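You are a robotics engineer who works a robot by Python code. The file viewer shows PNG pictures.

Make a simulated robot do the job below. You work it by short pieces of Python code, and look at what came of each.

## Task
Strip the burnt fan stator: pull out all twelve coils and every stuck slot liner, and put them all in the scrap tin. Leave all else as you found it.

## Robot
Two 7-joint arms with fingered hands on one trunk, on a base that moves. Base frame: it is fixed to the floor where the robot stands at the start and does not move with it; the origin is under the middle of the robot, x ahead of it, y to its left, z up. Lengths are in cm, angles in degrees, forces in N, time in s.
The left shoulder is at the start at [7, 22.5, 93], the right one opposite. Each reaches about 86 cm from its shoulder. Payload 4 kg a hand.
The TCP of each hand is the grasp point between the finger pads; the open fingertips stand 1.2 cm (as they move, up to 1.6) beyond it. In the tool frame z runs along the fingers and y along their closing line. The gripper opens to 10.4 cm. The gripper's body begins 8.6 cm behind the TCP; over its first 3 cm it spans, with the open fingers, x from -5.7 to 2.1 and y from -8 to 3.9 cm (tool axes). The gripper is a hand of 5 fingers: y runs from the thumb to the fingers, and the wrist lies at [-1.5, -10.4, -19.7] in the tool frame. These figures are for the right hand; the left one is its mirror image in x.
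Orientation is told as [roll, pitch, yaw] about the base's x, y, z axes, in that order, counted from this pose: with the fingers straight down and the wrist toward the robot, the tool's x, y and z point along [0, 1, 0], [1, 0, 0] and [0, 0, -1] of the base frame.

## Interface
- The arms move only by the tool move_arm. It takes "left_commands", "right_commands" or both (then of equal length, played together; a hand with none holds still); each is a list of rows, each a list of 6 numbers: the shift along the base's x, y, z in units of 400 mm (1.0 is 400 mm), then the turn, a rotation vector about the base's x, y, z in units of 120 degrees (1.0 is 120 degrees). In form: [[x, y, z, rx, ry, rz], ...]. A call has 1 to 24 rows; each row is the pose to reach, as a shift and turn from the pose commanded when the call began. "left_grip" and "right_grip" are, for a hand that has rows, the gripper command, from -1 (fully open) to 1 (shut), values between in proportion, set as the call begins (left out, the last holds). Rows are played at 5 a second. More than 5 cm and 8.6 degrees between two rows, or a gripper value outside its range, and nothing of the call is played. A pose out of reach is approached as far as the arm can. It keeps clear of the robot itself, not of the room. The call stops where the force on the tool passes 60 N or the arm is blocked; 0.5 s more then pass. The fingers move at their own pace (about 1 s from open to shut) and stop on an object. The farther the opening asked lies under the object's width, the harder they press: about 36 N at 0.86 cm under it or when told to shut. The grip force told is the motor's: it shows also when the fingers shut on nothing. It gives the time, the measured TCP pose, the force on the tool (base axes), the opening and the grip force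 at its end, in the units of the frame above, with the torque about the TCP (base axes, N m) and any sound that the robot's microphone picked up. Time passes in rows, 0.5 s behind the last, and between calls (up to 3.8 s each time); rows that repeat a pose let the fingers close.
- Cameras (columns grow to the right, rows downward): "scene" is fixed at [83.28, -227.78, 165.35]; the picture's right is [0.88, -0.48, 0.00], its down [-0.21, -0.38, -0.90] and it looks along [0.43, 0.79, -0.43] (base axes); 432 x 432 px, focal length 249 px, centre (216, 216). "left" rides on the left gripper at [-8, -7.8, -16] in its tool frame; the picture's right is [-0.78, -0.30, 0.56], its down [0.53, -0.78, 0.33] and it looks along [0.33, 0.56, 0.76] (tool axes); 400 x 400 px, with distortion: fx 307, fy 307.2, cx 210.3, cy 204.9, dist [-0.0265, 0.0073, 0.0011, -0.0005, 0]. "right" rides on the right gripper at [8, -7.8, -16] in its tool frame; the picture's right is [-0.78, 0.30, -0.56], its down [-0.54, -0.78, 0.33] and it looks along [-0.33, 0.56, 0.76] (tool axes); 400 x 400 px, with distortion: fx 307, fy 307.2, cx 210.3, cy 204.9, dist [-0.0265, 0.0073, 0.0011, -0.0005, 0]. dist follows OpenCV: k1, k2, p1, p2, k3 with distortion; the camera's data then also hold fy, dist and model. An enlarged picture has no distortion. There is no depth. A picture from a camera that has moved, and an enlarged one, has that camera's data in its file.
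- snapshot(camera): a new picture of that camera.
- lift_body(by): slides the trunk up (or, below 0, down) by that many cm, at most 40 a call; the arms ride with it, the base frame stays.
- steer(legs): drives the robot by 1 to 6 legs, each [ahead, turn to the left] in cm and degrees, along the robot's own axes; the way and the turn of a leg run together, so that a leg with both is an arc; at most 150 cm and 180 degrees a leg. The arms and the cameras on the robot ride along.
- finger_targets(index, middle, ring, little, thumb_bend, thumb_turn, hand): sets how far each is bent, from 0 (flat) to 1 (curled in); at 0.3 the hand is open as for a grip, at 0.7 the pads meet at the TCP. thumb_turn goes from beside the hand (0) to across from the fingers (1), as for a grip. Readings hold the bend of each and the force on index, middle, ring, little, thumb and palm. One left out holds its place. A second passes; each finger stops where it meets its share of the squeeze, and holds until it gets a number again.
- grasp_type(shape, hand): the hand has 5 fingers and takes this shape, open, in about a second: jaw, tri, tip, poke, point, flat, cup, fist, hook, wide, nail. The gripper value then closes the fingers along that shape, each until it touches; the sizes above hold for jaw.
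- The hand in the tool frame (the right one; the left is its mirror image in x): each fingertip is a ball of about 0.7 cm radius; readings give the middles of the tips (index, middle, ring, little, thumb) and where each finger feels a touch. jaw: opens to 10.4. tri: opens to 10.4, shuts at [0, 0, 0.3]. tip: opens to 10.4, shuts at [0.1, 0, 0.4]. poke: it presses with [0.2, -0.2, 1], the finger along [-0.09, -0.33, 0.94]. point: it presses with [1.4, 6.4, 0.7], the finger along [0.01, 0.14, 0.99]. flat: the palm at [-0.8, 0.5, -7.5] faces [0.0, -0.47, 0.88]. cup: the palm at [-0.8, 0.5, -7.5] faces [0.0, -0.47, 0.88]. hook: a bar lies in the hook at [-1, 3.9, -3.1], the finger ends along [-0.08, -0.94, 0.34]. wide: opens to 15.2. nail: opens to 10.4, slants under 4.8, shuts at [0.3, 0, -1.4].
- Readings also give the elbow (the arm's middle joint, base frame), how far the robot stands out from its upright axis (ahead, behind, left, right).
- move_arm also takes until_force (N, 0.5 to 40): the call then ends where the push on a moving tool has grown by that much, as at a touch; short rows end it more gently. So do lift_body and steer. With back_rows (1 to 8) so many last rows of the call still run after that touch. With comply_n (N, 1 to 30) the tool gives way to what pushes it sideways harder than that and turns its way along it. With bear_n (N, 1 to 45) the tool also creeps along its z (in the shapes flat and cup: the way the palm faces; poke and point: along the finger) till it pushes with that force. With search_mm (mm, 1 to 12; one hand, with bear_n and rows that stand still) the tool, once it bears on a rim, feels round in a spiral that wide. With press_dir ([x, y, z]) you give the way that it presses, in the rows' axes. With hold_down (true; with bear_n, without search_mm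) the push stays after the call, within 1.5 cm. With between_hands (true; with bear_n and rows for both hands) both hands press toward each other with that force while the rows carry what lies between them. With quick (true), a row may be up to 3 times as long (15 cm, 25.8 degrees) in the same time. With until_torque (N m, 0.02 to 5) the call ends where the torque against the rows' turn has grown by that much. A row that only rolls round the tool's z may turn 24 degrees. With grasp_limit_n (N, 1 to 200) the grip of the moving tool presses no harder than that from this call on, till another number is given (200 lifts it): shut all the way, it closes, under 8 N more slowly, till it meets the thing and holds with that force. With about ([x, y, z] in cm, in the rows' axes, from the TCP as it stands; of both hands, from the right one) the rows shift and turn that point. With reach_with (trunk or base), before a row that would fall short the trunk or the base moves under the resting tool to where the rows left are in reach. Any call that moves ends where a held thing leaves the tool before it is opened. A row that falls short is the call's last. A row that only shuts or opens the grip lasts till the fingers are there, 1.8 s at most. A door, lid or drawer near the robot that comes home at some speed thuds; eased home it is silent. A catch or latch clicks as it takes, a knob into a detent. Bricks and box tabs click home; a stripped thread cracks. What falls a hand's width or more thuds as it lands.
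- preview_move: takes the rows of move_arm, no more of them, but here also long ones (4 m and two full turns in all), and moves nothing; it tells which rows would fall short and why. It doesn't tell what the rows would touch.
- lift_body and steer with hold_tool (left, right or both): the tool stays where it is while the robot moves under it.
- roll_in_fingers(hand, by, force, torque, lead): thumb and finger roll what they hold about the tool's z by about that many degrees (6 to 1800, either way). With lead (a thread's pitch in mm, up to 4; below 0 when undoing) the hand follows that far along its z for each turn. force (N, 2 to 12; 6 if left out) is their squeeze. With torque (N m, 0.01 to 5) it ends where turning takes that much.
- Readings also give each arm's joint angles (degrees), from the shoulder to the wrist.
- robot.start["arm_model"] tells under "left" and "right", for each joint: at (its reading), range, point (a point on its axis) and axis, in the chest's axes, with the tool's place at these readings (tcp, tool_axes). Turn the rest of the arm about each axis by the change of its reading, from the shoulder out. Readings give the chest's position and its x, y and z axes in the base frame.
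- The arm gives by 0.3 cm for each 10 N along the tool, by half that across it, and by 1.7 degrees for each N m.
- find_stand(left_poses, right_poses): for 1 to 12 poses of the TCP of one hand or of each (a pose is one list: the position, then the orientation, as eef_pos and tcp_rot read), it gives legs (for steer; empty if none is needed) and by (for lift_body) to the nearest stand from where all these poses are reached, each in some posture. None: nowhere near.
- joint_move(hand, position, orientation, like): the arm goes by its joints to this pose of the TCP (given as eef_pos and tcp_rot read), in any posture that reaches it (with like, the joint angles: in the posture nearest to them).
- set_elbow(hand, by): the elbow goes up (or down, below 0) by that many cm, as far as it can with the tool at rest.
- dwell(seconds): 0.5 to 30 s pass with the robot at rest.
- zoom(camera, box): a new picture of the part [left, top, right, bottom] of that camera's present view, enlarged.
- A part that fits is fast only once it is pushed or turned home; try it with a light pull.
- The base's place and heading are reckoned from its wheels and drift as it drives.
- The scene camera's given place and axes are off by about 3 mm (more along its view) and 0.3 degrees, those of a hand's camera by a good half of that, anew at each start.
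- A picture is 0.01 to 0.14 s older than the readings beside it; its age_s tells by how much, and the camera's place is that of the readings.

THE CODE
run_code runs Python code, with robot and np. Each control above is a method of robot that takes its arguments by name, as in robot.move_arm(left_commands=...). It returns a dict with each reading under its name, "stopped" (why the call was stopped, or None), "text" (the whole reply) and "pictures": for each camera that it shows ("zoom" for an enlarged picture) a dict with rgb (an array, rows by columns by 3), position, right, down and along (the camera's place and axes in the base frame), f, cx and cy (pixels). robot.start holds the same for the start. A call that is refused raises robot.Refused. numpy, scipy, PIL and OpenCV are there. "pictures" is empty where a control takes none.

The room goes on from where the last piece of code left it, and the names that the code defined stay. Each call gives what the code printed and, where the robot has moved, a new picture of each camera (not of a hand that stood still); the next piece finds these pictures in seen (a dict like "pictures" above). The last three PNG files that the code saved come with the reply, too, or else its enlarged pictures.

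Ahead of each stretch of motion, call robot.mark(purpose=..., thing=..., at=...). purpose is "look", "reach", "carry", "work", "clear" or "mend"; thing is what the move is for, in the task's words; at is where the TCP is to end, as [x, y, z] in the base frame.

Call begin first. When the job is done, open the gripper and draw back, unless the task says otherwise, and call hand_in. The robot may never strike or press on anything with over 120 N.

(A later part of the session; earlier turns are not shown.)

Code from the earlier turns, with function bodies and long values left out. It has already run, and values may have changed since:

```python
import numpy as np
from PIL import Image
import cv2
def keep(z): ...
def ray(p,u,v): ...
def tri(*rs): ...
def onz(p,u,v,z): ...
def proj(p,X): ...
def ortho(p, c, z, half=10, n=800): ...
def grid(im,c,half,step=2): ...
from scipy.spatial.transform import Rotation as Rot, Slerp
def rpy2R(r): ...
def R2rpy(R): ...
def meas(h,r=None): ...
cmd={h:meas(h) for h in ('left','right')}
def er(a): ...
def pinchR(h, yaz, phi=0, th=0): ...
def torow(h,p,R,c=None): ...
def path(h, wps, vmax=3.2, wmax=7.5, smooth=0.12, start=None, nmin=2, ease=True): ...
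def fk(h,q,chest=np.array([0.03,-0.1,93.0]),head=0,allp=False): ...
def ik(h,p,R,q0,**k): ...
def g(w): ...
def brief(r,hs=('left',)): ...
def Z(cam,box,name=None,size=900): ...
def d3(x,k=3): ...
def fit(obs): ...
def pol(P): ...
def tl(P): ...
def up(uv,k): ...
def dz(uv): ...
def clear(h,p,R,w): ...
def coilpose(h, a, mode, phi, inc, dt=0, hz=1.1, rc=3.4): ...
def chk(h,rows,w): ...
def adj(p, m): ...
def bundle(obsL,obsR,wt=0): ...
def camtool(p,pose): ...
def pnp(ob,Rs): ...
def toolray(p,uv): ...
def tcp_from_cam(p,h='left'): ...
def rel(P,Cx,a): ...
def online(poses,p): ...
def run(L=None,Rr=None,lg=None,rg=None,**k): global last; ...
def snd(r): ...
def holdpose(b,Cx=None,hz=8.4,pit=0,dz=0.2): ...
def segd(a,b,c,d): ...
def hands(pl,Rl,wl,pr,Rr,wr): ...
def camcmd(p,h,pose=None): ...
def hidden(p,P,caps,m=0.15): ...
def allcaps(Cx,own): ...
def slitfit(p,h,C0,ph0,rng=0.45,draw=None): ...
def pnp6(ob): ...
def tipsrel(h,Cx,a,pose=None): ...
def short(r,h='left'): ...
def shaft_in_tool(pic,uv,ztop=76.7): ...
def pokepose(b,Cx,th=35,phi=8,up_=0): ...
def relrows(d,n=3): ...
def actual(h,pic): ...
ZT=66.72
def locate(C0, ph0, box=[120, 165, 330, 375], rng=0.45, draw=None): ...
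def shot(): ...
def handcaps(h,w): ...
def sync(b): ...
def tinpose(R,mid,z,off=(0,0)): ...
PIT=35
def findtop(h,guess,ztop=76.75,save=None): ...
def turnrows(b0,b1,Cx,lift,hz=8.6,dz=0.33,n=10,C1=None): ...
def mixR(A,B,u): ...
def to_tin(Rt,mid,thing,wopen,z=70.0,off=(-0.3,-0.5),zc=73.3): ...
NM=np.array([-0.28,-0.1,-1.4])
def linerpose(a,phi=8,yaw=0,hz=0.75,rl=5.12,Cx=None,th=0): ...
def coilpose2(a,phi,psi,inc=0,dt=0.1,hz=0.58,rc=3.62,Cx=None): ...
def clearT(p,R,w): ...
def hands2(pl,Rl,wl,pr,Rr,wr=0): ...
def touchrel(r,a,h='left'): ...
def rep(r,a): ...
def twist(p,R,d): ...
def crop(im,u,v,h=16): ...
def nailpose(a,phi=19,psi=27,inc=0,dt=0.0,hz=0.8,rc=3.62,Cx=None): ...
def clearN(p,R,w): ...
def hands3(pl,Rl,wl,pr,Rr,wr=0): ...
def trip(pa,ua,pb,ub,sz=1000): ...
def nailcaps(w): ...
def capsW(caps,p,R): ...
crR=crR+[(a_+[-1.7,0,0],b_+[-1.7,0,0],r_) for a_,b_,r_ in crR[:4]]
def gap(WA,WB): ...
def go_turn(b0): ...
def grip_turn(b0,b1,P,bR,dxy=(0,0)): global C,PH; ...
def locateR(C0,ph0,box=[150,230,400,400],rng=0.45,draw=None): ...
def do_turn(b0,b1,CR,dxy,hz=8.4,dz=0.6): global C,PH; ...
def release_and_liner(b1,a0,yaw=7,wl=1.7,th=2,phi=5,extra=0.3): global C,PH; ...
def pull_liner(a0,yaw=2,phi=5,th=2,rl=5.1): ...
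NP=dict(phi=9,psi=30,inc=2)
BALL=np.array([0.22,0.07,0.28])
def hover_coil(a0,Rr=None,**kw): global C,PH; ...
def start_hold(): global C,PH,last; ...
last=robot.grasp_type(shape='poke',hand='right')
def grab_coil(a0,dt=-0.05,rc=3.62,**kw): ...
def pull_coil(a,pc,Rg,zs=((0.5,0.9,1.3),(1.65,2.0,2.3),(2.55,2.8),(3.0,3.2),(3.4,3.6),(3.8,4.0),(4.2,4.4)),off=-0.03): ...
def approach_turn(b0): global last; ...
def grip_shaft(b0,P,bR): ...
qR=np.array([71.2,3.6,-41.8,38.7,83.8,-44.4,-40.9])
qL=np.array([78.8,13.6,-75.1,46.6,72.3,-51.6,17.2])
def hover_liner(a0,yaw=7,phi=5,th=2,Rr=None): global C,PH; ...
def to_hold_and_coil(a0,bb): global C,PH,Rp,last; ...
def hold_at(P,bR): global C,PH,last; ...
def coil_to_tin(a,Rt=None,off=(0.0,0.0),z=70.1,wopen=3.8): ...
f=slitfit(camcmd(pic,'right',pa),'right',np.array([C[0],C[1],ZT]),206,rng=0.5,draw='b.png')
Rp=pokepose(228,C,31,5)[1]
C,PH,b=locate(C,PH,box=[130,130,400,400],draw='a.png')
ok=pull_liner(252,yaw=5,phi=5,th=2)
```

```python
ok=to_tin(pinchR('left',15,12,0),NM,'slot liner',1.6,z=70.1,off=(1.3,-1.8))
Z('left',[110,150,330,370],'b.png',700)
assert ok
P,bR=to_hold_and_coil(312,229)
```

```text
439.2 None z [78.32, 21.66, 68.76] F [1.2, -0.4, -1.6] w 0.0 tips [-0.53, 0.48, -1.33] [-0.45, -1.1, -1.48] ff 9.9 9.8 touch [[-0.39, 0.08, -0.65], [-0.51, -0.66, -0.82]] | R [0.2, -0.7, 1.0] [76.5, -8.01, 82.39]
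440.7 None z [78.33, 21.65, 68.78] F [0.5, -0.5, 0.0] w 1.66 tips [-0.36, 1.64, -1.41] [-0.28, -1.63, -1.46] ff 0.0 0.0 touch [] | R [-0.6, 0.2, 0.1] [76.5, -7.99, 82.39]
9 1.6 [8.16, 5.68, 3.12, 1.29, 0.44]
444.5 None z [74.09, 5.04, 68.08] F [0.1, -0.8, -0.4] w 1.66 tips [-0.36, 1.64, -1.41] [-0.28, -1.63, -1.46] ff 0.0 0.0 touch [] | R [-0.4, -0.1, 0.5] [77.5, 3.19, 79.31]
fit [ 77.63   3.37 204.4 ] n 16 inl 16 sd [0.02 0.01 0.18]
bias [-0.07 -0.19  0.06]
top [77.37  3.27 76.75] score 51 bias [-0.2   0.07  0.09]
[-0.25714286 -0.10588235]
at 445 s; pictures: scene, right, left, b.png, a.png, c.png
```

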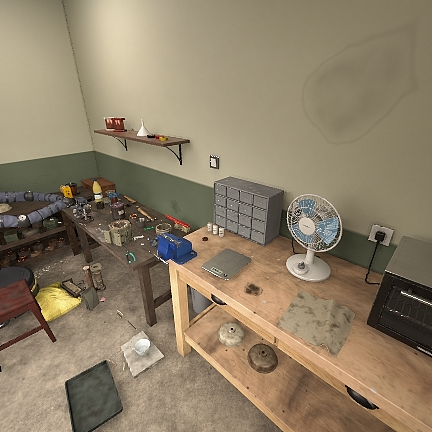

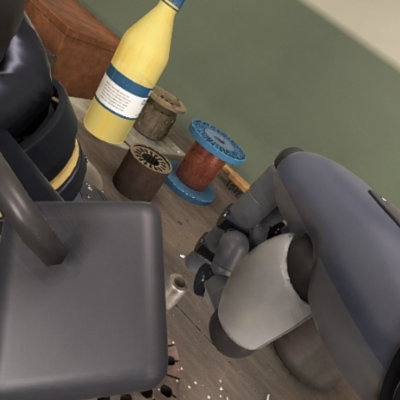

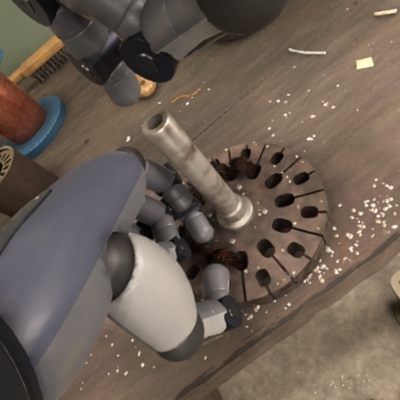

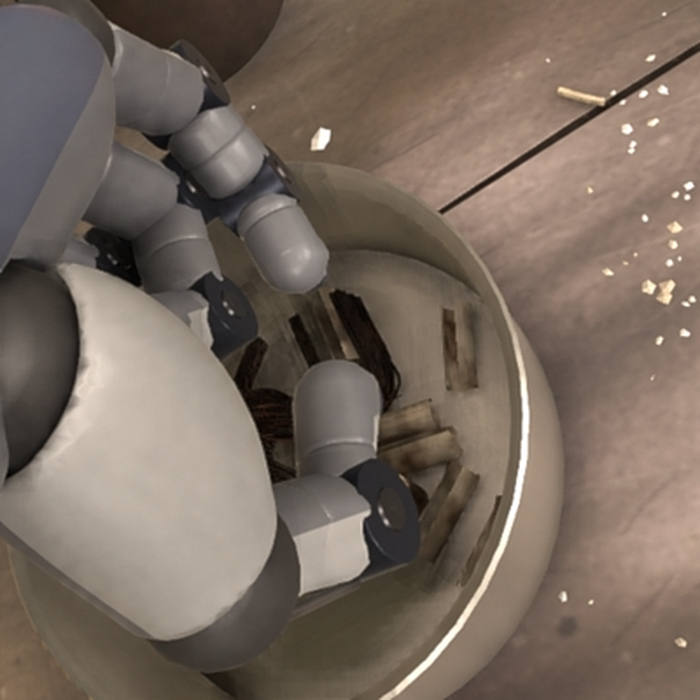

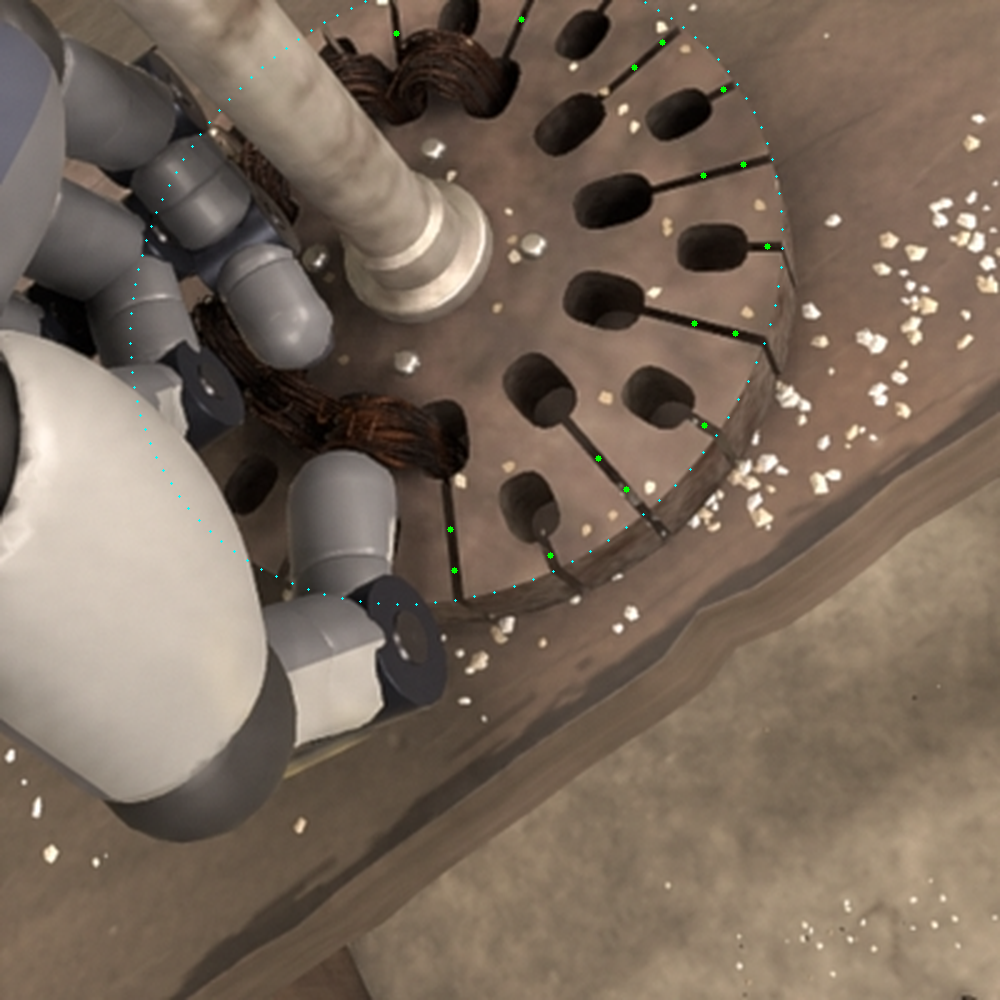

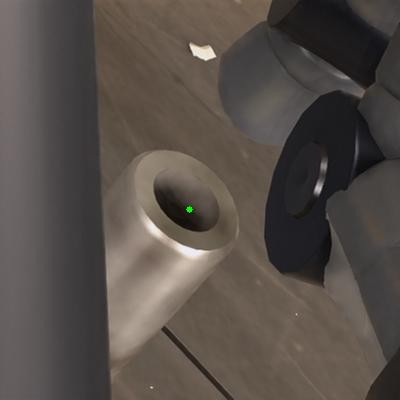

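```python
def hold_at(P,bR,lat=(-0.1,-0.15)):
    global C,PH,last
    cmd['right']=(cmd['right'][0]+bR,cmd['right'][1])
    CR=np.array([0.6*P[0]+0.4*C[0],0.6*P[1]+0.4*C[1],ZT])
    assert np.linalg.norm(P[:2]-C[:2])<0.7
    pp=CR+[0,0,10.7]-Rp@BALL
    robot.mark(purpose='work',thing='hold the stator down by its shaft',at=list(pp))
    r=run(Rr=[(pp+[0,0,z],Rp) for z in (0.7,0.1,-0.5)]);short(r,'right')
    r=last=robot.move_arm(right_commands=[list(np.array([lat[0],lat[1],0])*min(1,(i+1)/4)/40)+[0,0,0] for i in range(7)],bear_n=40,press_dir=[0,0,-1],hold_down=True);cmd['right']=meas('right');short(r,'right')
    C,PH,b=locate(C,PH,box=[130,150,380,400]);sync(b)
    pr,Rr_=meas('right');tip=pr+Rr_@np.array(r['right_fingertips'][0]);print('tip-C',(tip-C).round(2))
    return np.linalg.norm(tip[:2]-C[:2])<0.35 and r['right_wrist_force'][2]>30
ok=hold_at(P+[0.05,0.05,0],bR)
assert ok
robot.mark(purpose='reach',thing='coil',at=list(nailpose(312+PH,**NP)[0]))
res=grab_coil(312)
```

```text
445.6 None z [77.72, 2.9, 77.46] F [-0.4, -0.7, 6.2] w 0.0 tips [0.27, -0.04, 0.31] [0.64, -0.38, -4.1] ff 6.4 0.0 touch [[0.14, -0.29, 0.77]] | R [-0.4, -0.7, 6.2] [77.72, 2.9, 77.46]
447.5 None z [77.35, 2.71, 77.32] F [-6.1, -7.0, 37.4] w 0.0 tips [0.2, 0.41, 0.33] [0.64, -0.38, -4.1] ff 37.3 0.0 touch [[-0.01, 0.5, 1.09]] | R [-6.1, -7.0, 37.4] [77.35, 2.71, 77.32]
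fit [ 77.53   3.46 204.55] n 16 inl 16 sd [0.02 0.01 0.18]
bias [-0.44  0.    0.38]
tip-C [-1.000e-02 -2.100e-01  1.055e+01]
449.0 None None p [ 3.26 -0.23 -0.62] F [ 0.9 -0.3  1.5] gf 0.0 ff 0.0 1.6 tips [[1.82, -0.91, 0.89], [4.71, 0.56, 0.87]] touch [[4.9, 0.46, 0.03]] tool [-0.36, 1.64, -1.41] [-0.22, -1.59, -1.54] R [-3.6, -4.5, 37.2]
450.0 None None p [ 3.56 -0.15 -0.64] F [-2.2 -0.6  5.3] gf 10.2 ff 7.0 6.2 tips [[2.54, -0.71, 0.8], [4.78, 0.55, 0.92]] touch [[3.09, -0.58, 0.3], [1.77, -3.03, 1.57], [4.14, 0.69, 0.34]] tool [-0.24, 1.22, -1.37] [-0.27, -1.34, -1.59] R [-2.7, -3.0, 37.2]
451.3 None None p [ 3.51 -0.1  -0.58] F [ 0.2 -0.9  7.1] gf 35.8 ff 32.1 28.6 tips [[2.51, -0.56, 0.81], [4.66, 0.45, 1.0]] touch [[3.02, -0.45, 0.29], [3.98, 0.83, 0.3]] tool [-0.31, 1.16, -1.31] [-0.19, -1.2, -1.63] R [-1.3, -2.8, 37.6]
at 451 s; pictures: scene, right, left, a.png, b.png
```

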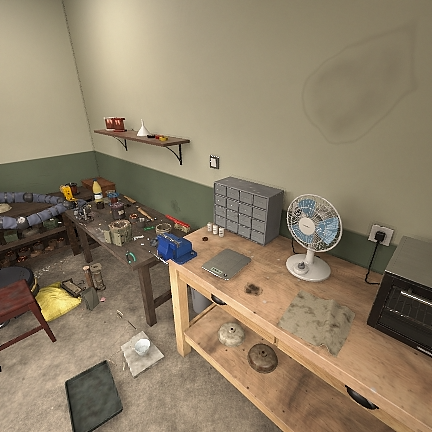

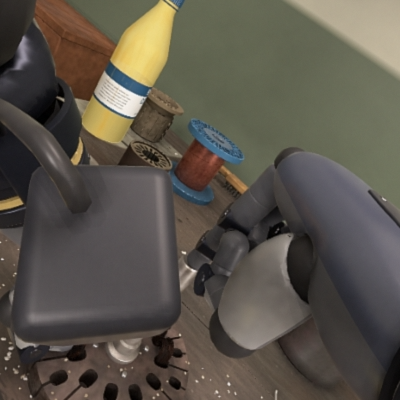

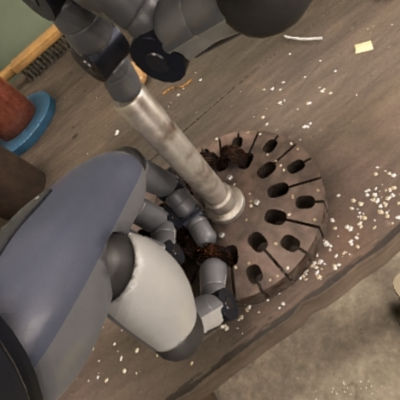

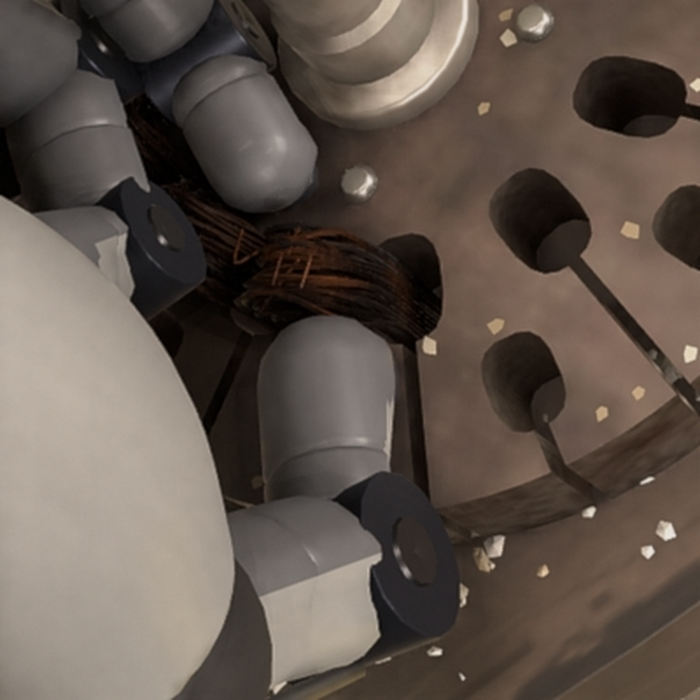

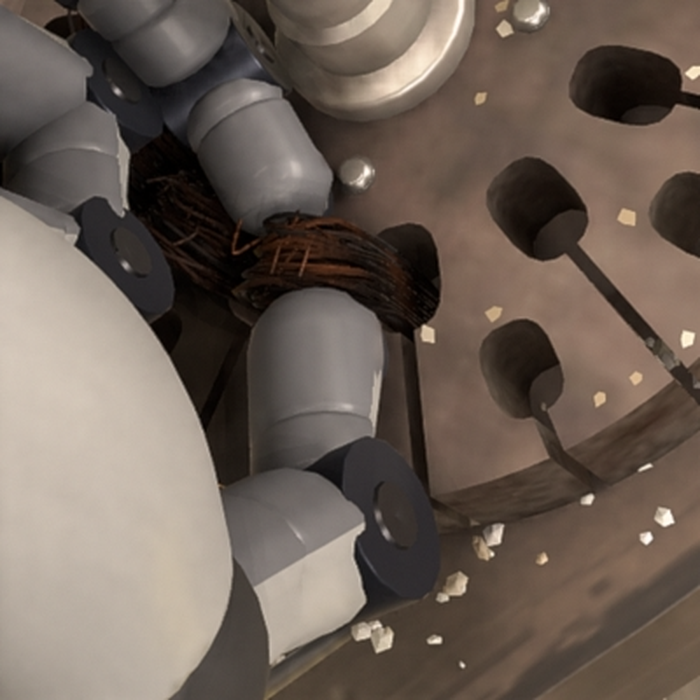

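```python
a,pc,Rg=res
ZS=((0.5,0.9,1.3,1.65,2.0,2.3),(2.55,2.8),(3.0,3.2),(3.4,3.6),(3.8,4.0),(4.2,4.4))
r=pull_coil(a,pc,Rg,zs=ZS,off=0.03)
Z('left',[150,200,290,340],'a.png',700);
```

```text
453.1 None pop p [ 3.39 -0.15  1.83] F [-0.3 -0.7  0.8] gf 36.0 ff 0.1 0.0 tips [[3.07, -0.16, 3.34], [3.71, -0.16, 3.7]] touch [] tool [-0.41, 0.36, -1.44] [-0.17, -0.18, -1.88] R [2.3, -1.6, 35.1]
at 454 s; pictures: scene, left, a.png
```

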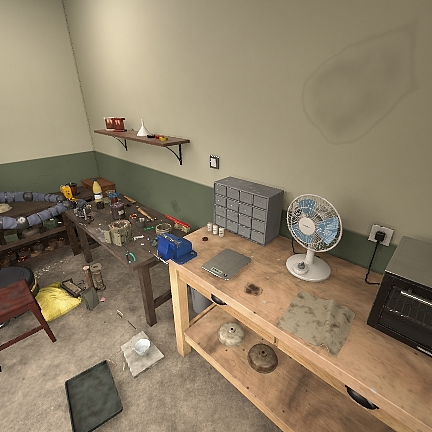

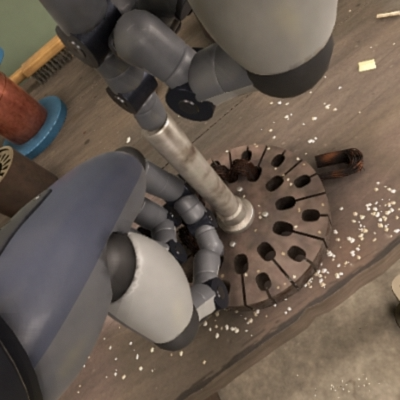

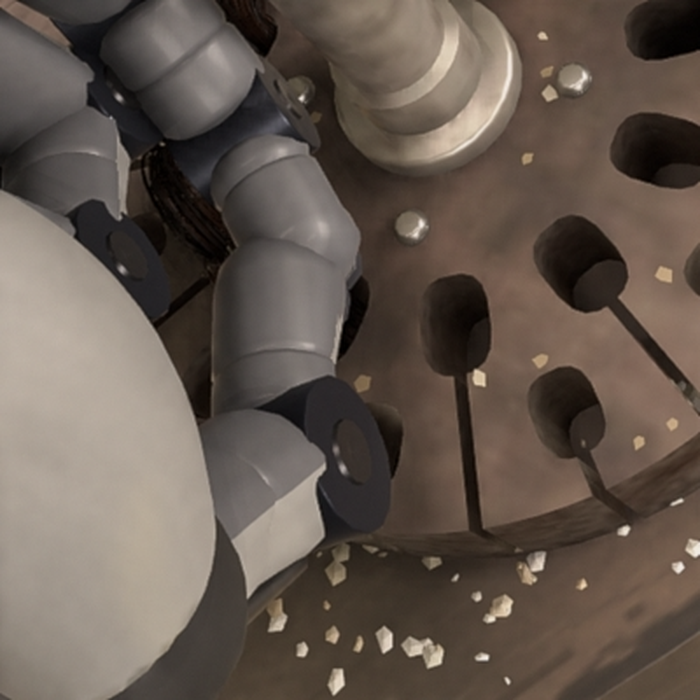

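```python
pic=Z('left',[300,125,380,205],'a.png',800);pa=actual('left',pic);pc_=camcmd(pic,'left',pa)
o=ortho(pc_,np.array([76,-5,0]),65.3,4,800).copy()
for k in range(0,801,100): cv2.line(o,(k,0),(k,799),(0,255,0),1);cv2.line(o,(0,k),(799,k),(0,255,0),1)
Image.fromarray(o).save('b.png')
Z('scene',[70,205,105,240],'c.png',800);
```

```text
at 457 s; pictures: a.png, b.png, c.png
```

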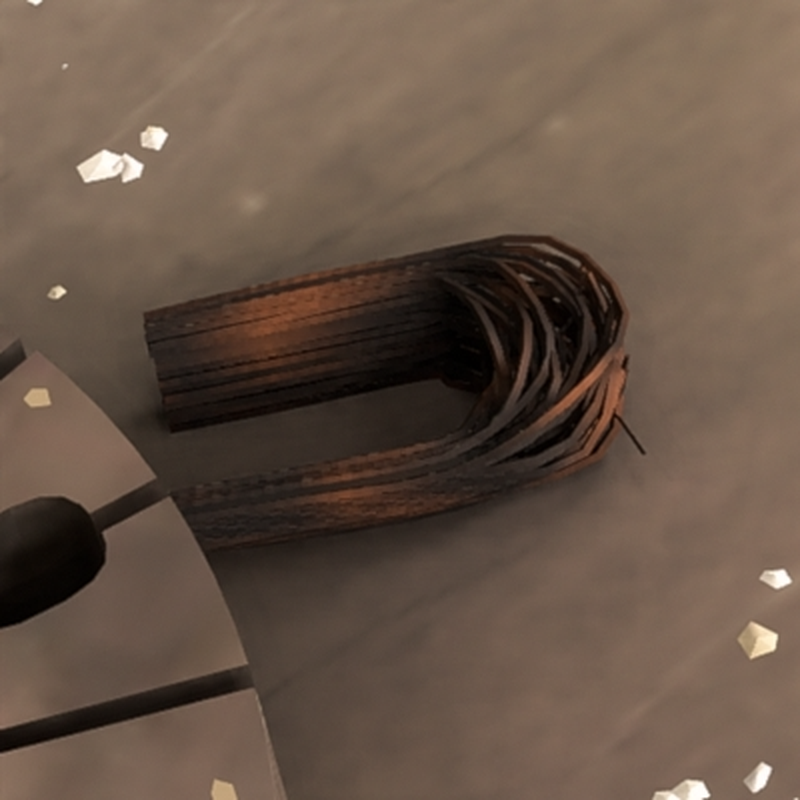

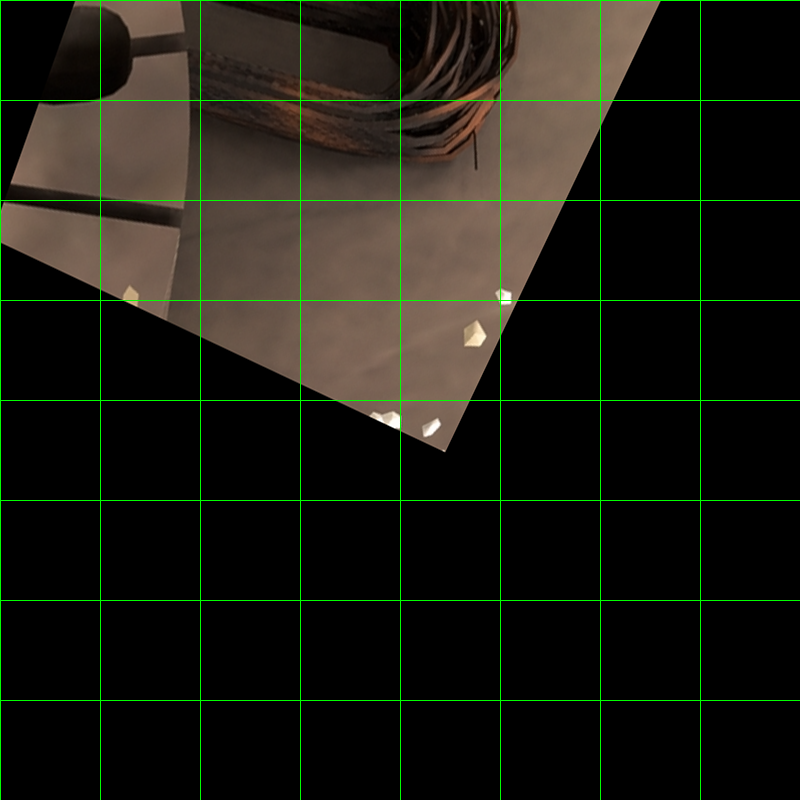

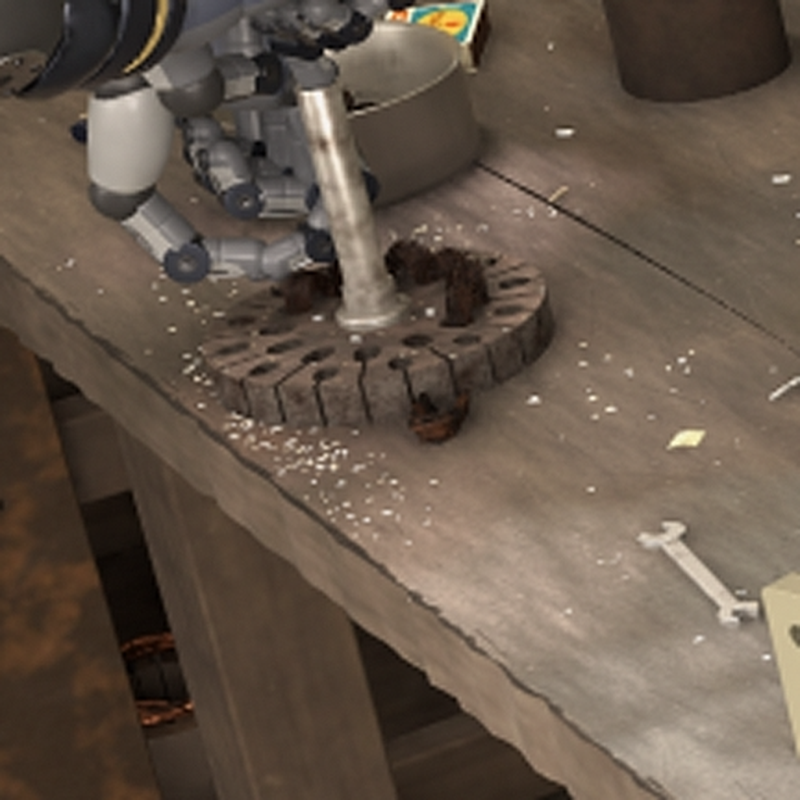

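```python
a_from=312+PH;a=282+PH
pg,Rg=nailpose(a,dt=-0.12,hz=0.68,rc=3.62,**NP);print('nominal',rel(pg,C,a))
p0,Ra=cmd['left'];cmd['left']=(meas('left')[0],Ra);p0=cmd['left'][0]
rows=[]
for s,zz,ro in ((0.12,2.55,0.45),(0.4,2.5,0.55),(0.7,2.35,0.5),(0.92,2.15,0.38),(1.0,2.0,0.28)):
    aa=a_from+(a-a_from)*s;p_,R_=nailpose(aa,dt=0.0,hz=0.68,rc=3.62+ro,**NP);rows.append((p_+[0,0,zz],R_))
WB=capsW(crR,*meas('right'))
print([gap(capsW(nailcaps(1.6),p,R),WB)[0] for p,R in rows],[round(float(clearN(p,R,1.6)[0].min()),2) for p,R in rows],[round(float(np.degrees(Rot.from_matrix(rows[i][1]@(rows[i-1][1] if i else Ra).T).magnitude())),1) for i in range(5)],rel(p0,C,a_from),rel(rows[0][0],C,a_from))
```

```text
nominal [ 3.52 -0.01 -0.8 ]
[0.9, 1.2, 1.1, 1.0, 0.9] [0.46, 0.51, 0.49, 0.43, 0.38] [3.6, 8.4, 9.0, 6.6, 2.4] [ 3.39 -0.15  1.83] [ 3.96 -0.38  1.75]
at 457 s; pictures: none, as the robot has not moved
```

```python
rows=[]
for s,zz,ro in ((0.1,2.55,0.45),(0.33,2.5,0.55),(0.58,2.4,0.52),(0.8,2.25,0.45),(0.95,2.1,0.36),(1.0,2.0,0.3)):
    aa=a_from+(a-a_from)*s;p_,R_=nailpose(aa,dt=0.0,hz=0.68,rc=3.62+ro,**NP);rows.append((p_+[0,0,zz],R_))
robot.mark(purpose='reach',thing='coil',at=list(pg))
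r=run(L=rows,lg=g(1.6));short(r)
C,PH,b=locate(C,PH,box=[130,150,380,400]);sync(b)
def down_coil(a0,dt=-0.15,rc=3.62,**kw):
    global C,PH
    k=dict(NP);k.update(kw)
    a=a0+PH; pg,Rg=nailpose(a,dt=dt,hz=0.68,rc=rc,**k)
    rows=[(pg+0.1*er(a-60)+[0,0,1.7],Rg)]+[(pg+[0,0,z],Rg) for z in (1.2,0.7,0.3,0)]
    r=run(L=rows,until_force=9);rep(r,a)
    if r['stopped']: return None
    Z('left',[150,200,290,340],'a.png',700)
    print('cam',camrel(a0))
    return a,pg,Rg
def camrel(a0):
    pic=Z('left',[150,130,350,330]);pa=actual('left',pic)
    f=slitfit(camcmd(pic,'left',pa),'left',np.array([C[0],C[1],ZT]),PH,rng=0.35)
    a=a0+f[1];ax=pa[1]@[0,1,0]
    return rel(pa[0],f[0],a),round((np.degrees(np.arctan2(ax[1],ax[0]))-a-180)%360,1)
res=down_coil(282)
```

```text
459.3 None z [75.16, 6.55, 67.21] F [0.0, 1.4, 0.3] w 1.64 tips [-0.29, 1.53, -1.39] [-0.17, -1.6, -1.54] ff 0.0 0.0 touch [] | R [2.7, -0.9, 38.8] [77.5, 3.05, 77.42]
fit [ 77.49   3.36 204.74] n 13 inl 13 sd [0.02 0.05 0.4 ]
bias [-0.16 -0.02 -0.69]
460.9 None None p [ 3.56 -0.01 -0.57] F [-0.6  1.2  1. ] gf 0.0 ff 0.0 2.0 tips [[2.25, -0.69, 0.9], [4.91, 0.74, 0.96]] touch [[5.29, 0.61, 0.16]] tool [-0.29, 1.53, -1.39] [-0.22, -1.49, -1.57] R [-3.0, -2.0, 38.1]
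fit [ 77.59   3.36 204.46] n 17 inl 17 sd [0.02 0.02 0.16]
cam (array([ 3.67,  0.07, -0.6 ]), np.float64(30.4))
at 461 s; pictures: scene, left, a.png
```

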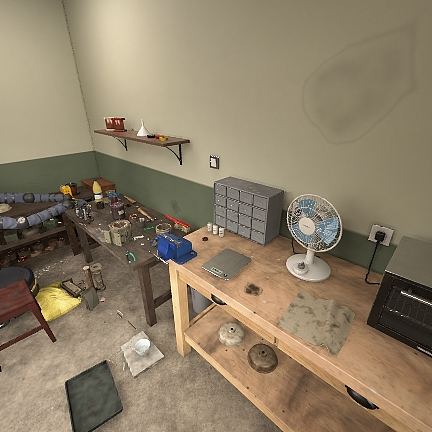

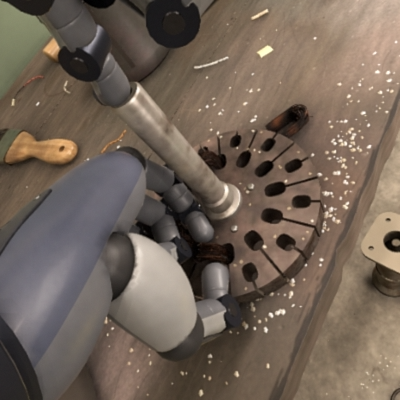

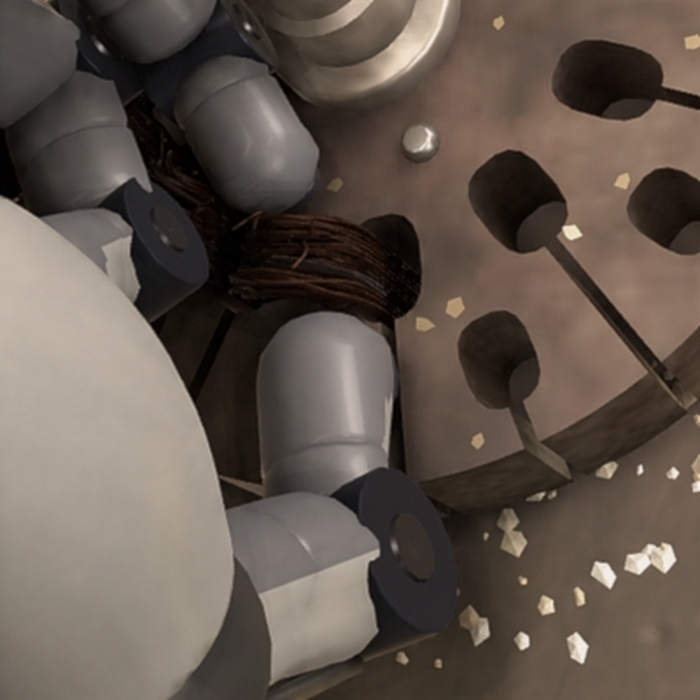

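```python
pic=Z('left',[150,200,290,340]);pa=actual('left',pic);pq=camcmd(pic,'left',pa);k=pic['rgb'].shape[0]/700
a,pg,Rg=res
P0=onz(pq,498*k,358*k,ZT)
for nm,uv in (('42d',(510,375)),('12d',(507,372)),('342d',(516,378)),('312d',(524,381)),('42s',(501,369)),('12s',(505,368)),('342s',(509,371)),('312s',(521,368))):
    d=P0-onz(pq,uv[0]*k,uv[1]*k,ZT);print(nm,(np.array([3.67,0.07])+[d@er(a),d@er(a+90)]).round(2))
```

```text
42d [ 3.49 -0.1 ]
12d [ 3.52 -0.06]
342d [ 3.46 -0.17]
312d [ 3.44 -0.27]
42s [3.55 0.02]
12s [ 3.56 -0.03]
342s [ 3.53 -0.08]
312s [ 3.58 -0.22]
at 461 s; pictures: 744_zoom.png
```

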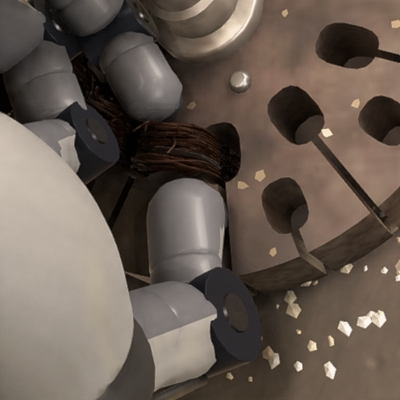

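```python
def shut_coil(a0,res,tgt=(3.52,-0.03)):
    a,pg,Rg=res
    (r_,t_,z_),ps=camrel(a0)
    d=np.clip([tgt[0]-r_,tgt[1]-t_],-0.3,0.3);print('corr',d)
    pc=pg+[0,0,-0.3]+(0.08+d[0])*er(a)+d[1]*er(a+90)
    robot.mark(purpose='work',thing='pull out the coil',at=list(pc+[0,0,4]))
    r=run(L=[(pc,Rg)]*3,lg=1,grasp_limit_n=10);rep(r,a)
    r=run(L=[(pc,Rg)]*4,lg=1,grasp_limit_n=200);rep(r,a)
    Z('left',[150,200,290,340],'b.png',700);print('cam',camrel(a0))
    return a,pc,Rg
res2=shut_coil(282,res)
```

```text
fit [ 77.59   3.36 204.46] n 17 inl 17 sd [0.02 0.02 0.16]
corr [-0.15 -0.1 ]
462.1 None None p [ 3.44 -0.21 -0.61] F [-1.   0.7  5.3] gf 10.2 ff 7.8 9.4 tips [[2.36, -0.7, 0.9], [4.66, 0.45, 0.96]] touch [[3.0, -0.78, 0.3], [4.11, 0.61, 0.35]] tool [-0.35, 1.24, -1.43] [-0.22, -1.32, -1.61] R [-1.1, 0.2, 38.5]
463.4 None None p [ 3.55 -0.19 -0.54] F [ 1.2 -1.   6.2] gf 36.1 ff 27.6 28.3 tips [[2.52, -0.65, 0.86], [4.67, 0.35, 0.89]] touch [[3.08, -0.71, 0.22], [4.03, 0.71, 0.27]] tool [-0.33, 1.18, -1.32] [-0.16, -1.18, -1.47] R [-1.7, 0.2, 39.5]
fit [ 77.61   3.36 204.4 ] n 18 inl 18 sd [0.02 0.01 0.17]
cam (array([ 3.57,  0.02, -0.53]), np.float64(30.0))
at 463 s; pictures: scene, left, b.png
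```

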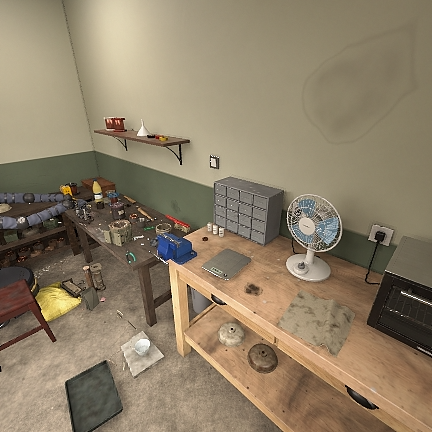

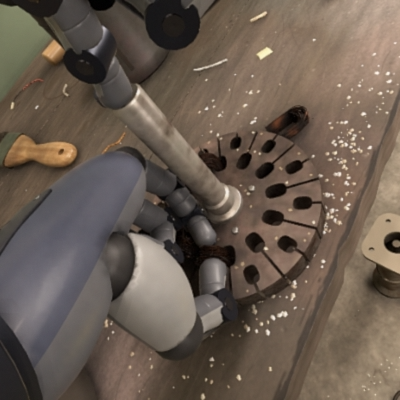

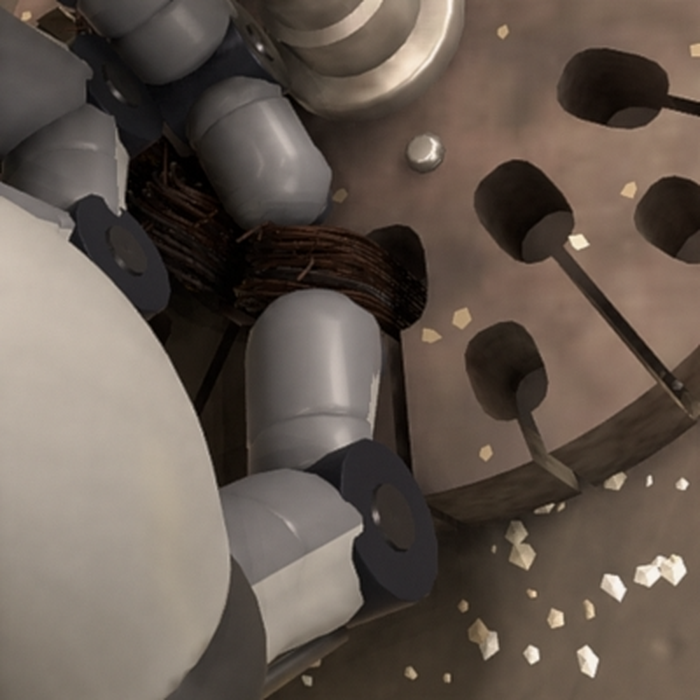

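```python
a,pc,Rg=res2
ZS=((0.5,0.9,1.25,1.55,1.8),(2.0,2.2,2.4),(2.6,2.8),(3.0,3.2),(3.4,3.6),(3.8,4.0),(4.2,4.4))
r=pull_coil(a,pc+0.05*er(a+90),Rg,zs=ZS,off=0.0)
Z('left',[150,200,290,340],'a.png',700);
```

```text
464.8 None None p [ 3.59  0.   -0.21] F [  0.7   1.5 -20.4] gf 36.2 ff 25.6 25.5 tips [[2.57, -0.45, 0.98], [4.58, 0.41, 1.02]] touch [[3.11, -0.51, 0.33], [4.07, 0.69, 0.58]] tool [-0.29, 1.14, -1.13] [-0.06, -1.03, -1.26] R [-2.6, 0.0, 41.6]
466.8 None pop p [ 3.21 -0.52  1.31] F [0.8 1.5 3.7] gf 32.5 ff 23.0 24.2 tips [[2.45, -0.71, 2.67], [4.07, -0.2, 2.79]] touch [[2.87, -0.56, 2.69], [3.68, -0.28, 2.82]] tool [-0.43, 0.8, -1.28] [-0.09, -0.85, -1.52] R [2.2, 2.2, 39.6]
at 467 s; pictures: scene, left, a.png
```

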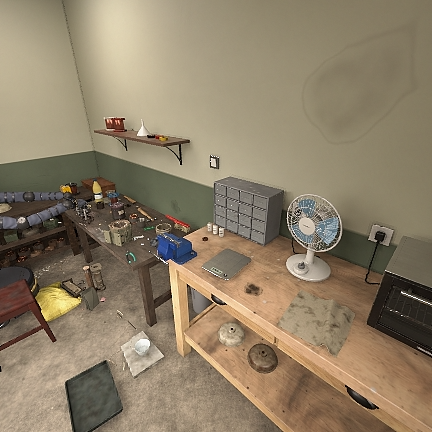

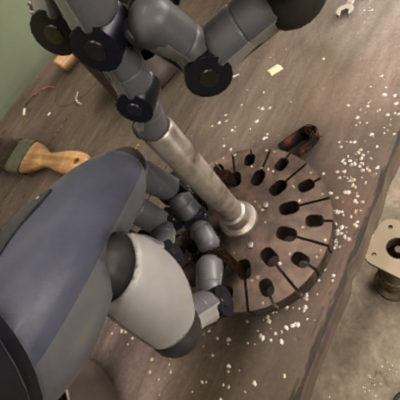

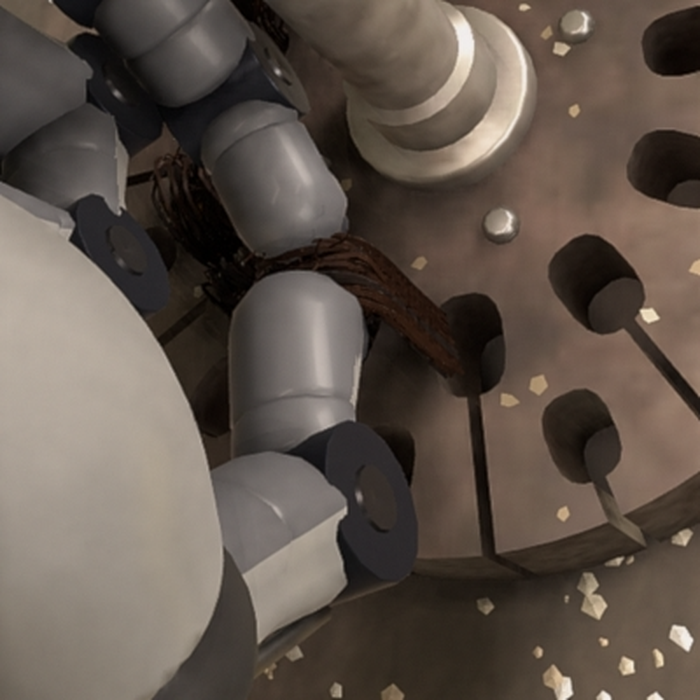

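```python
coil_to_tin(a,off=(1.2,1.2),z=70.7,wopen=5.0)
```

```text
12 [0.1, 0.3, 1.4, 3.6, 5.9] [0.17, 0.37, 1.41, 3.73] [(6.2, 67.1), (6.5, 68.1), (7.6, 68.5), (9.9, 69.1), (12.0, 69.5), (14.1, 70.0), (16.4, 70.2), (18.9, 70.4), (21.3, 70.5), (23.3, 69.7), (24.3, 68.1), (24.7, 67.4)]
469.7 None z [78.73, 24.97, 69.11] F [1.2, 0.1, 5.2] w 0.34 tips [-0.38, 0.66, -1.42] [0.05, -1.07, -1.54] ff 21.0 19.9 touch [[-0.27, 0.47, -1.37], [-0.06, -0.47, -1.5]] | R [1.6, 0.5, 38.7] [77.47, 3.07, 77.45]
473.2 None z [78.25, 24.84, 70.81] F [-0.5, 0.3, 0.0] w 5.0 tips [-0.03, 3.15, -1.22] [-0.01, -3.28, -1.29] ff 0.0 0.0 touch [] | R [0.6, 2.0, 39.5] [77.49, 3.09, 77.46]
at 473 s; pictures: scene, left, b.png, a.png
```

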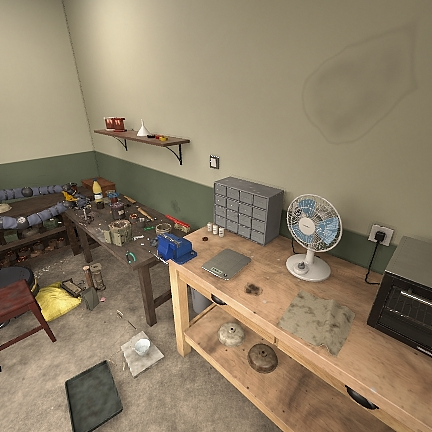

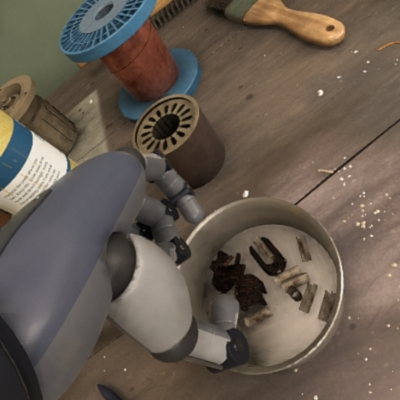

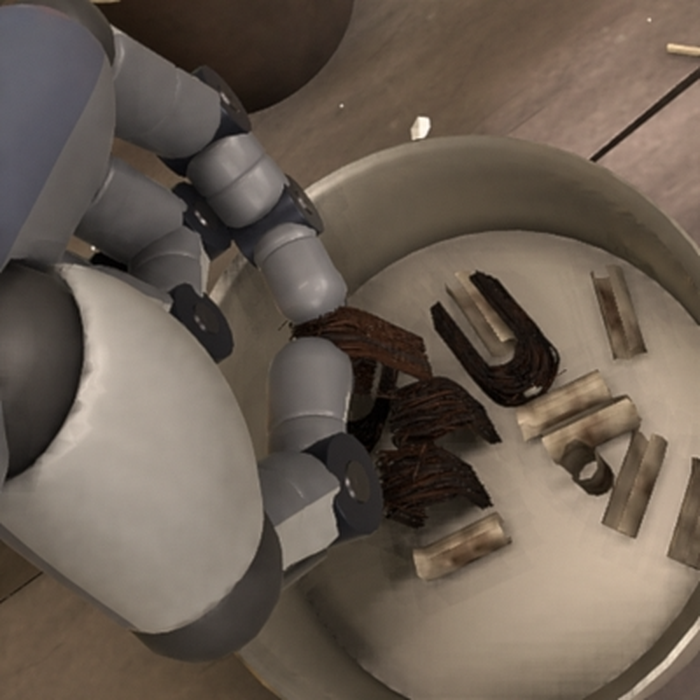

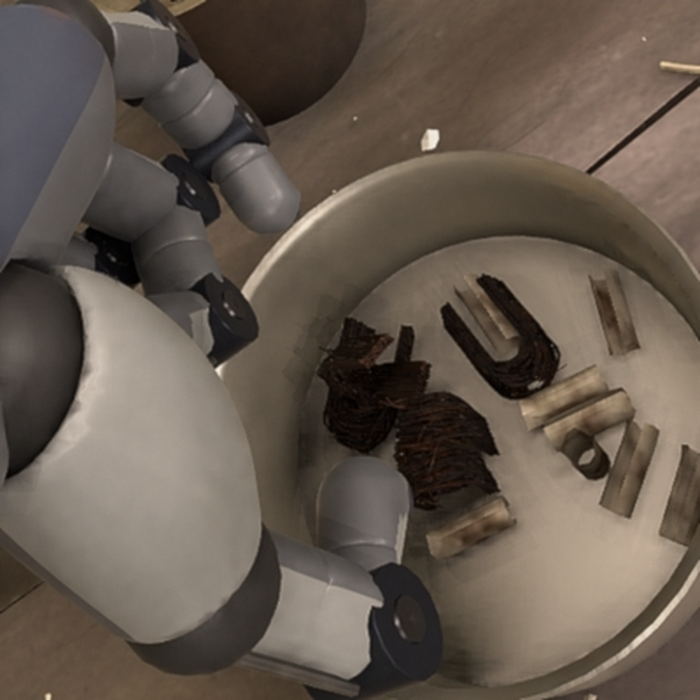

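```python
for b in (204,262,265):
    ph,Rh=holdpose(b,np.array([77.5,3.9,66.72]),pit=PIT,hz=8.4,dz=0.6);q,e=ik('right',ph+[0,0,1.7],Rh,qR);print(b,q.round(0),round(e,2))
def go_turn(b0):
    cmd['right']=meas('right');pr,Rr_=cmd['right']
    F=np.array(last['right_wrist_force']);lat=np.r_[np.clip(F[:2]*0.07,-0.6,0.6)+[0.15,0.15],0]
    ph,Rh=holdpose(b0,np.r_[C[:2]+[-0.15,0],66.65],pit=PIT,hz=8.6,dz=0.35)
    pre=ph+1.2*er(b0)+[0,0,0.3];pw=ph+4.0*er(b0+8)+[0,0,3.5]
    robot.mark(purpose='reach',thing='shaft of the fan stator, to turn it',at=list(ph))
    up_=[(pr+0.5*lat+[0,0,1.5],Rr_),(pr+lat+[0,0,3.2],Rr_),(pr+lat+[0,0,4.8],Rr_)]
    rowsR=up_+path('right',[(pr+[-0.5,-0.5,6.4],mixR(Rr_,Rh,0.3)),(pw+[0,0,3.3],Rh)],vmax=2.8,wmax=8.2,start=up_[-1],ease=False)
    return ph,Rh,pre,pw,rowsR
P,bR=approach_turn(204)
```

```text
204 [ 54. -22. -23.  57. 139.  71. -63.] 0.0
262 [ 62.   3. -30.  54.  48. -49.  47.] 0.0
265 [ 64.   4. -35.  50.  57. -47.  43.] 0.0
477.1 None z [73.73, 0.97, 78.81] F [0.2, 0.1, -0.5] w 0.0 tips [0.21, -0.04, 0.28] [0.64, -0.38, -4.1] ff 0.0 0.0 touch [] | R [0.2, 0.1, -0.5] [73.73, 0.97, 78.81]
478.0 None z [73.74, 0.95, 78.77] F [-0.3, -0.5, 0.3] w 9.48 tips [0.75, 5.55, 0.41] [-0.04, -5.62, 0.38] ff 0.0 0.0 touch [] | R [-0.3, -0.5, 0.3] [73.74, 0.95, 78.77]
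479.8 None z [76.1, 2.61, 75.71] F [0.3, -0.2, 0.4] w 3.44 tips [0.87, 2.29, 0.41] [0.02, -2.52, 0.25] ff 0.0 0.0 touch [] | R [0.3, -0.2, 0.4] [76.1, 2.61, 75.71]
top [77.63  3.4  76.75] score 67 bias [ 0.14 -0.16  0.05]
[0.13613445 0.04537815]
at 480 s; pictures: scene, right, left, a.png
```

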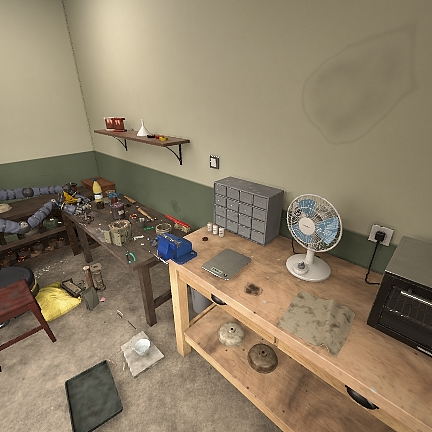

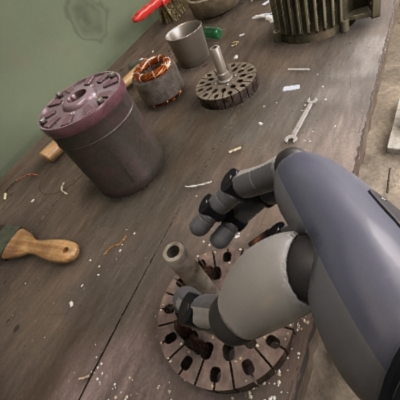

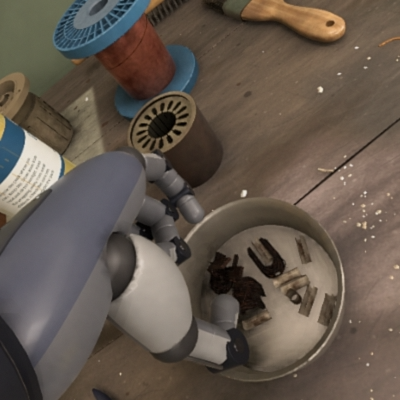

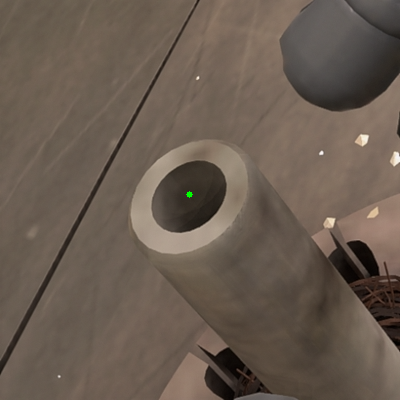

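```python
CR=grip_shaft(204,P,bR)
pic=Z('right',[150,260,320,400]);pa=actual('right',pic)
f=slitfit(camcmd(pic,'right',pa),'right',np.array([P[0],P[1],ZT]),PH,rng=0.45);print(f)
```

```text
481.2 None z [77.18, 3.41, 75.32] F [-0.7, 0.3, 0.9] w 3.25 tips [0.77, 2.3, 0.47] [0.0, -2.4, 0.36] ff 0.1 0.0 touch [] | R [-0.7, 0.3, 0.9] [77.18, 3.41, 75.32]
483.4 None z [77.16, 3.3, 75.26] F [1.2, -0.7, -0.2] w 0.82 tips [0.83, 1.21, 0.4] [0.02, -1.08, 0.26] ff 15.8 30.8 touch [[0.74, 0.78, 0.35], [-0.9, 0.84, 0.64], [-0.04, -0.63, 0.3]] | R [1.2, -0.7, -0.2] [77.16, 3.3, 75.26]
[15.8, 16.5, 0.0, 0.0, 30.8, 0.0] 32.8
fit [ 77.63   3.47 204.32] n 13 inl 13 sd [0.04 0.02 0.37]
(array([77.63236185,  3.47019896, 66.72      ]), np.float64(204.32180095914634))
at 483 s; pictures: scene, right, 768_zoom.png
```

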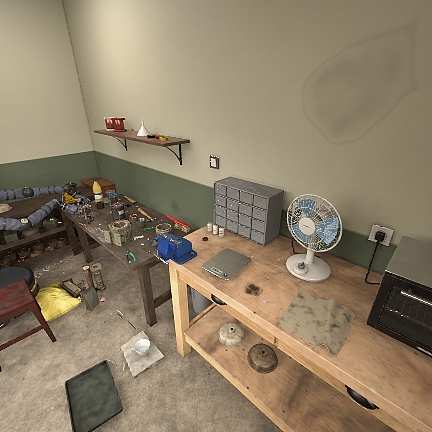

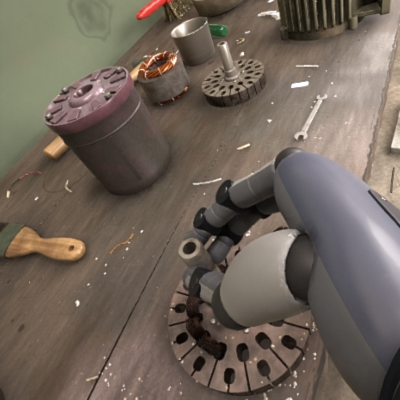

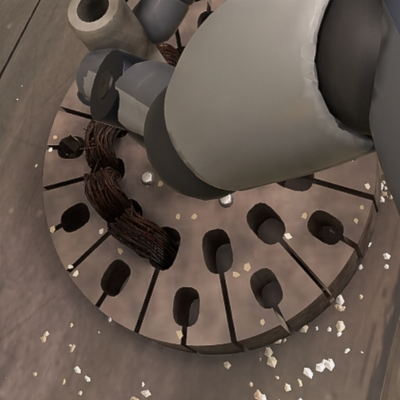

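```python
C=f[0].copy();PH=f[1]
ok=do_turn(204,265,CR,np.array([0.05,0.3]));print(ok,PH,C)
pic=Z('right',[150,260,320,400]);pa=actual('right',pic)
Image.fromarray(ortho(camcmd(pic,'right',pa),C,66.72,8,800)).save('a.png')
f=slitfit(camcmd(pic,'right',pa),'right',np.array([C[0],C[1],ZT]),265.5,rng=0.55,draw='b.png');print(f)
Z('scene',[70,205,105,240],'c.png',800);
```

```text
485.3 None z [77.19, 3.34, 76.98] F [0.4, 0.0, -14.7] w 0.6 tips [0.9, 1.1, 0.39] [-0.13, -1.07, 0.2] ff 16.8 32.5 touch [[0.73, 0.73, 0.3], [-0.82, 0.81, 0.63], [-0.06, -0.66, 0.27]] | R [0.4, 0.0, -14.7] [77.19, 3.34, 76.98]
[16.8, 16.8, 0.0, 0.0, 32.5, 0.1] 35.2
488.7 None z [77.56, 3.21, 75.35] F [1.0, 1.1, 1.0] w 0.59 tips [0.61, 1.12, 0.36] [-0.03, -1.09, 0.22] ff 18.4 33.7 touch [[0.72, 0.72, 0.34], [-0.81, 0.74, 0.65], [-0.04, -0.68, 0.33]] | R [1.0, 1.1, 1.0] [77.56, 3.21, 75.35]
[18.4, 18.3, 0.0, 0.1, 33.7, 0.0]
True 262.88180095914635 [77.68236185  3.77019896 66.72      ]
fit [ 77.54   3.75 265.71] n 14 inl 14 sd [0.02 0.03 0.29]
(array([77.53922993,  3.74511337, 66.72      ]), np.float64(265.7107078975659))
at 489 s; pictures: scene, right, a.png, b.png, c.png
```

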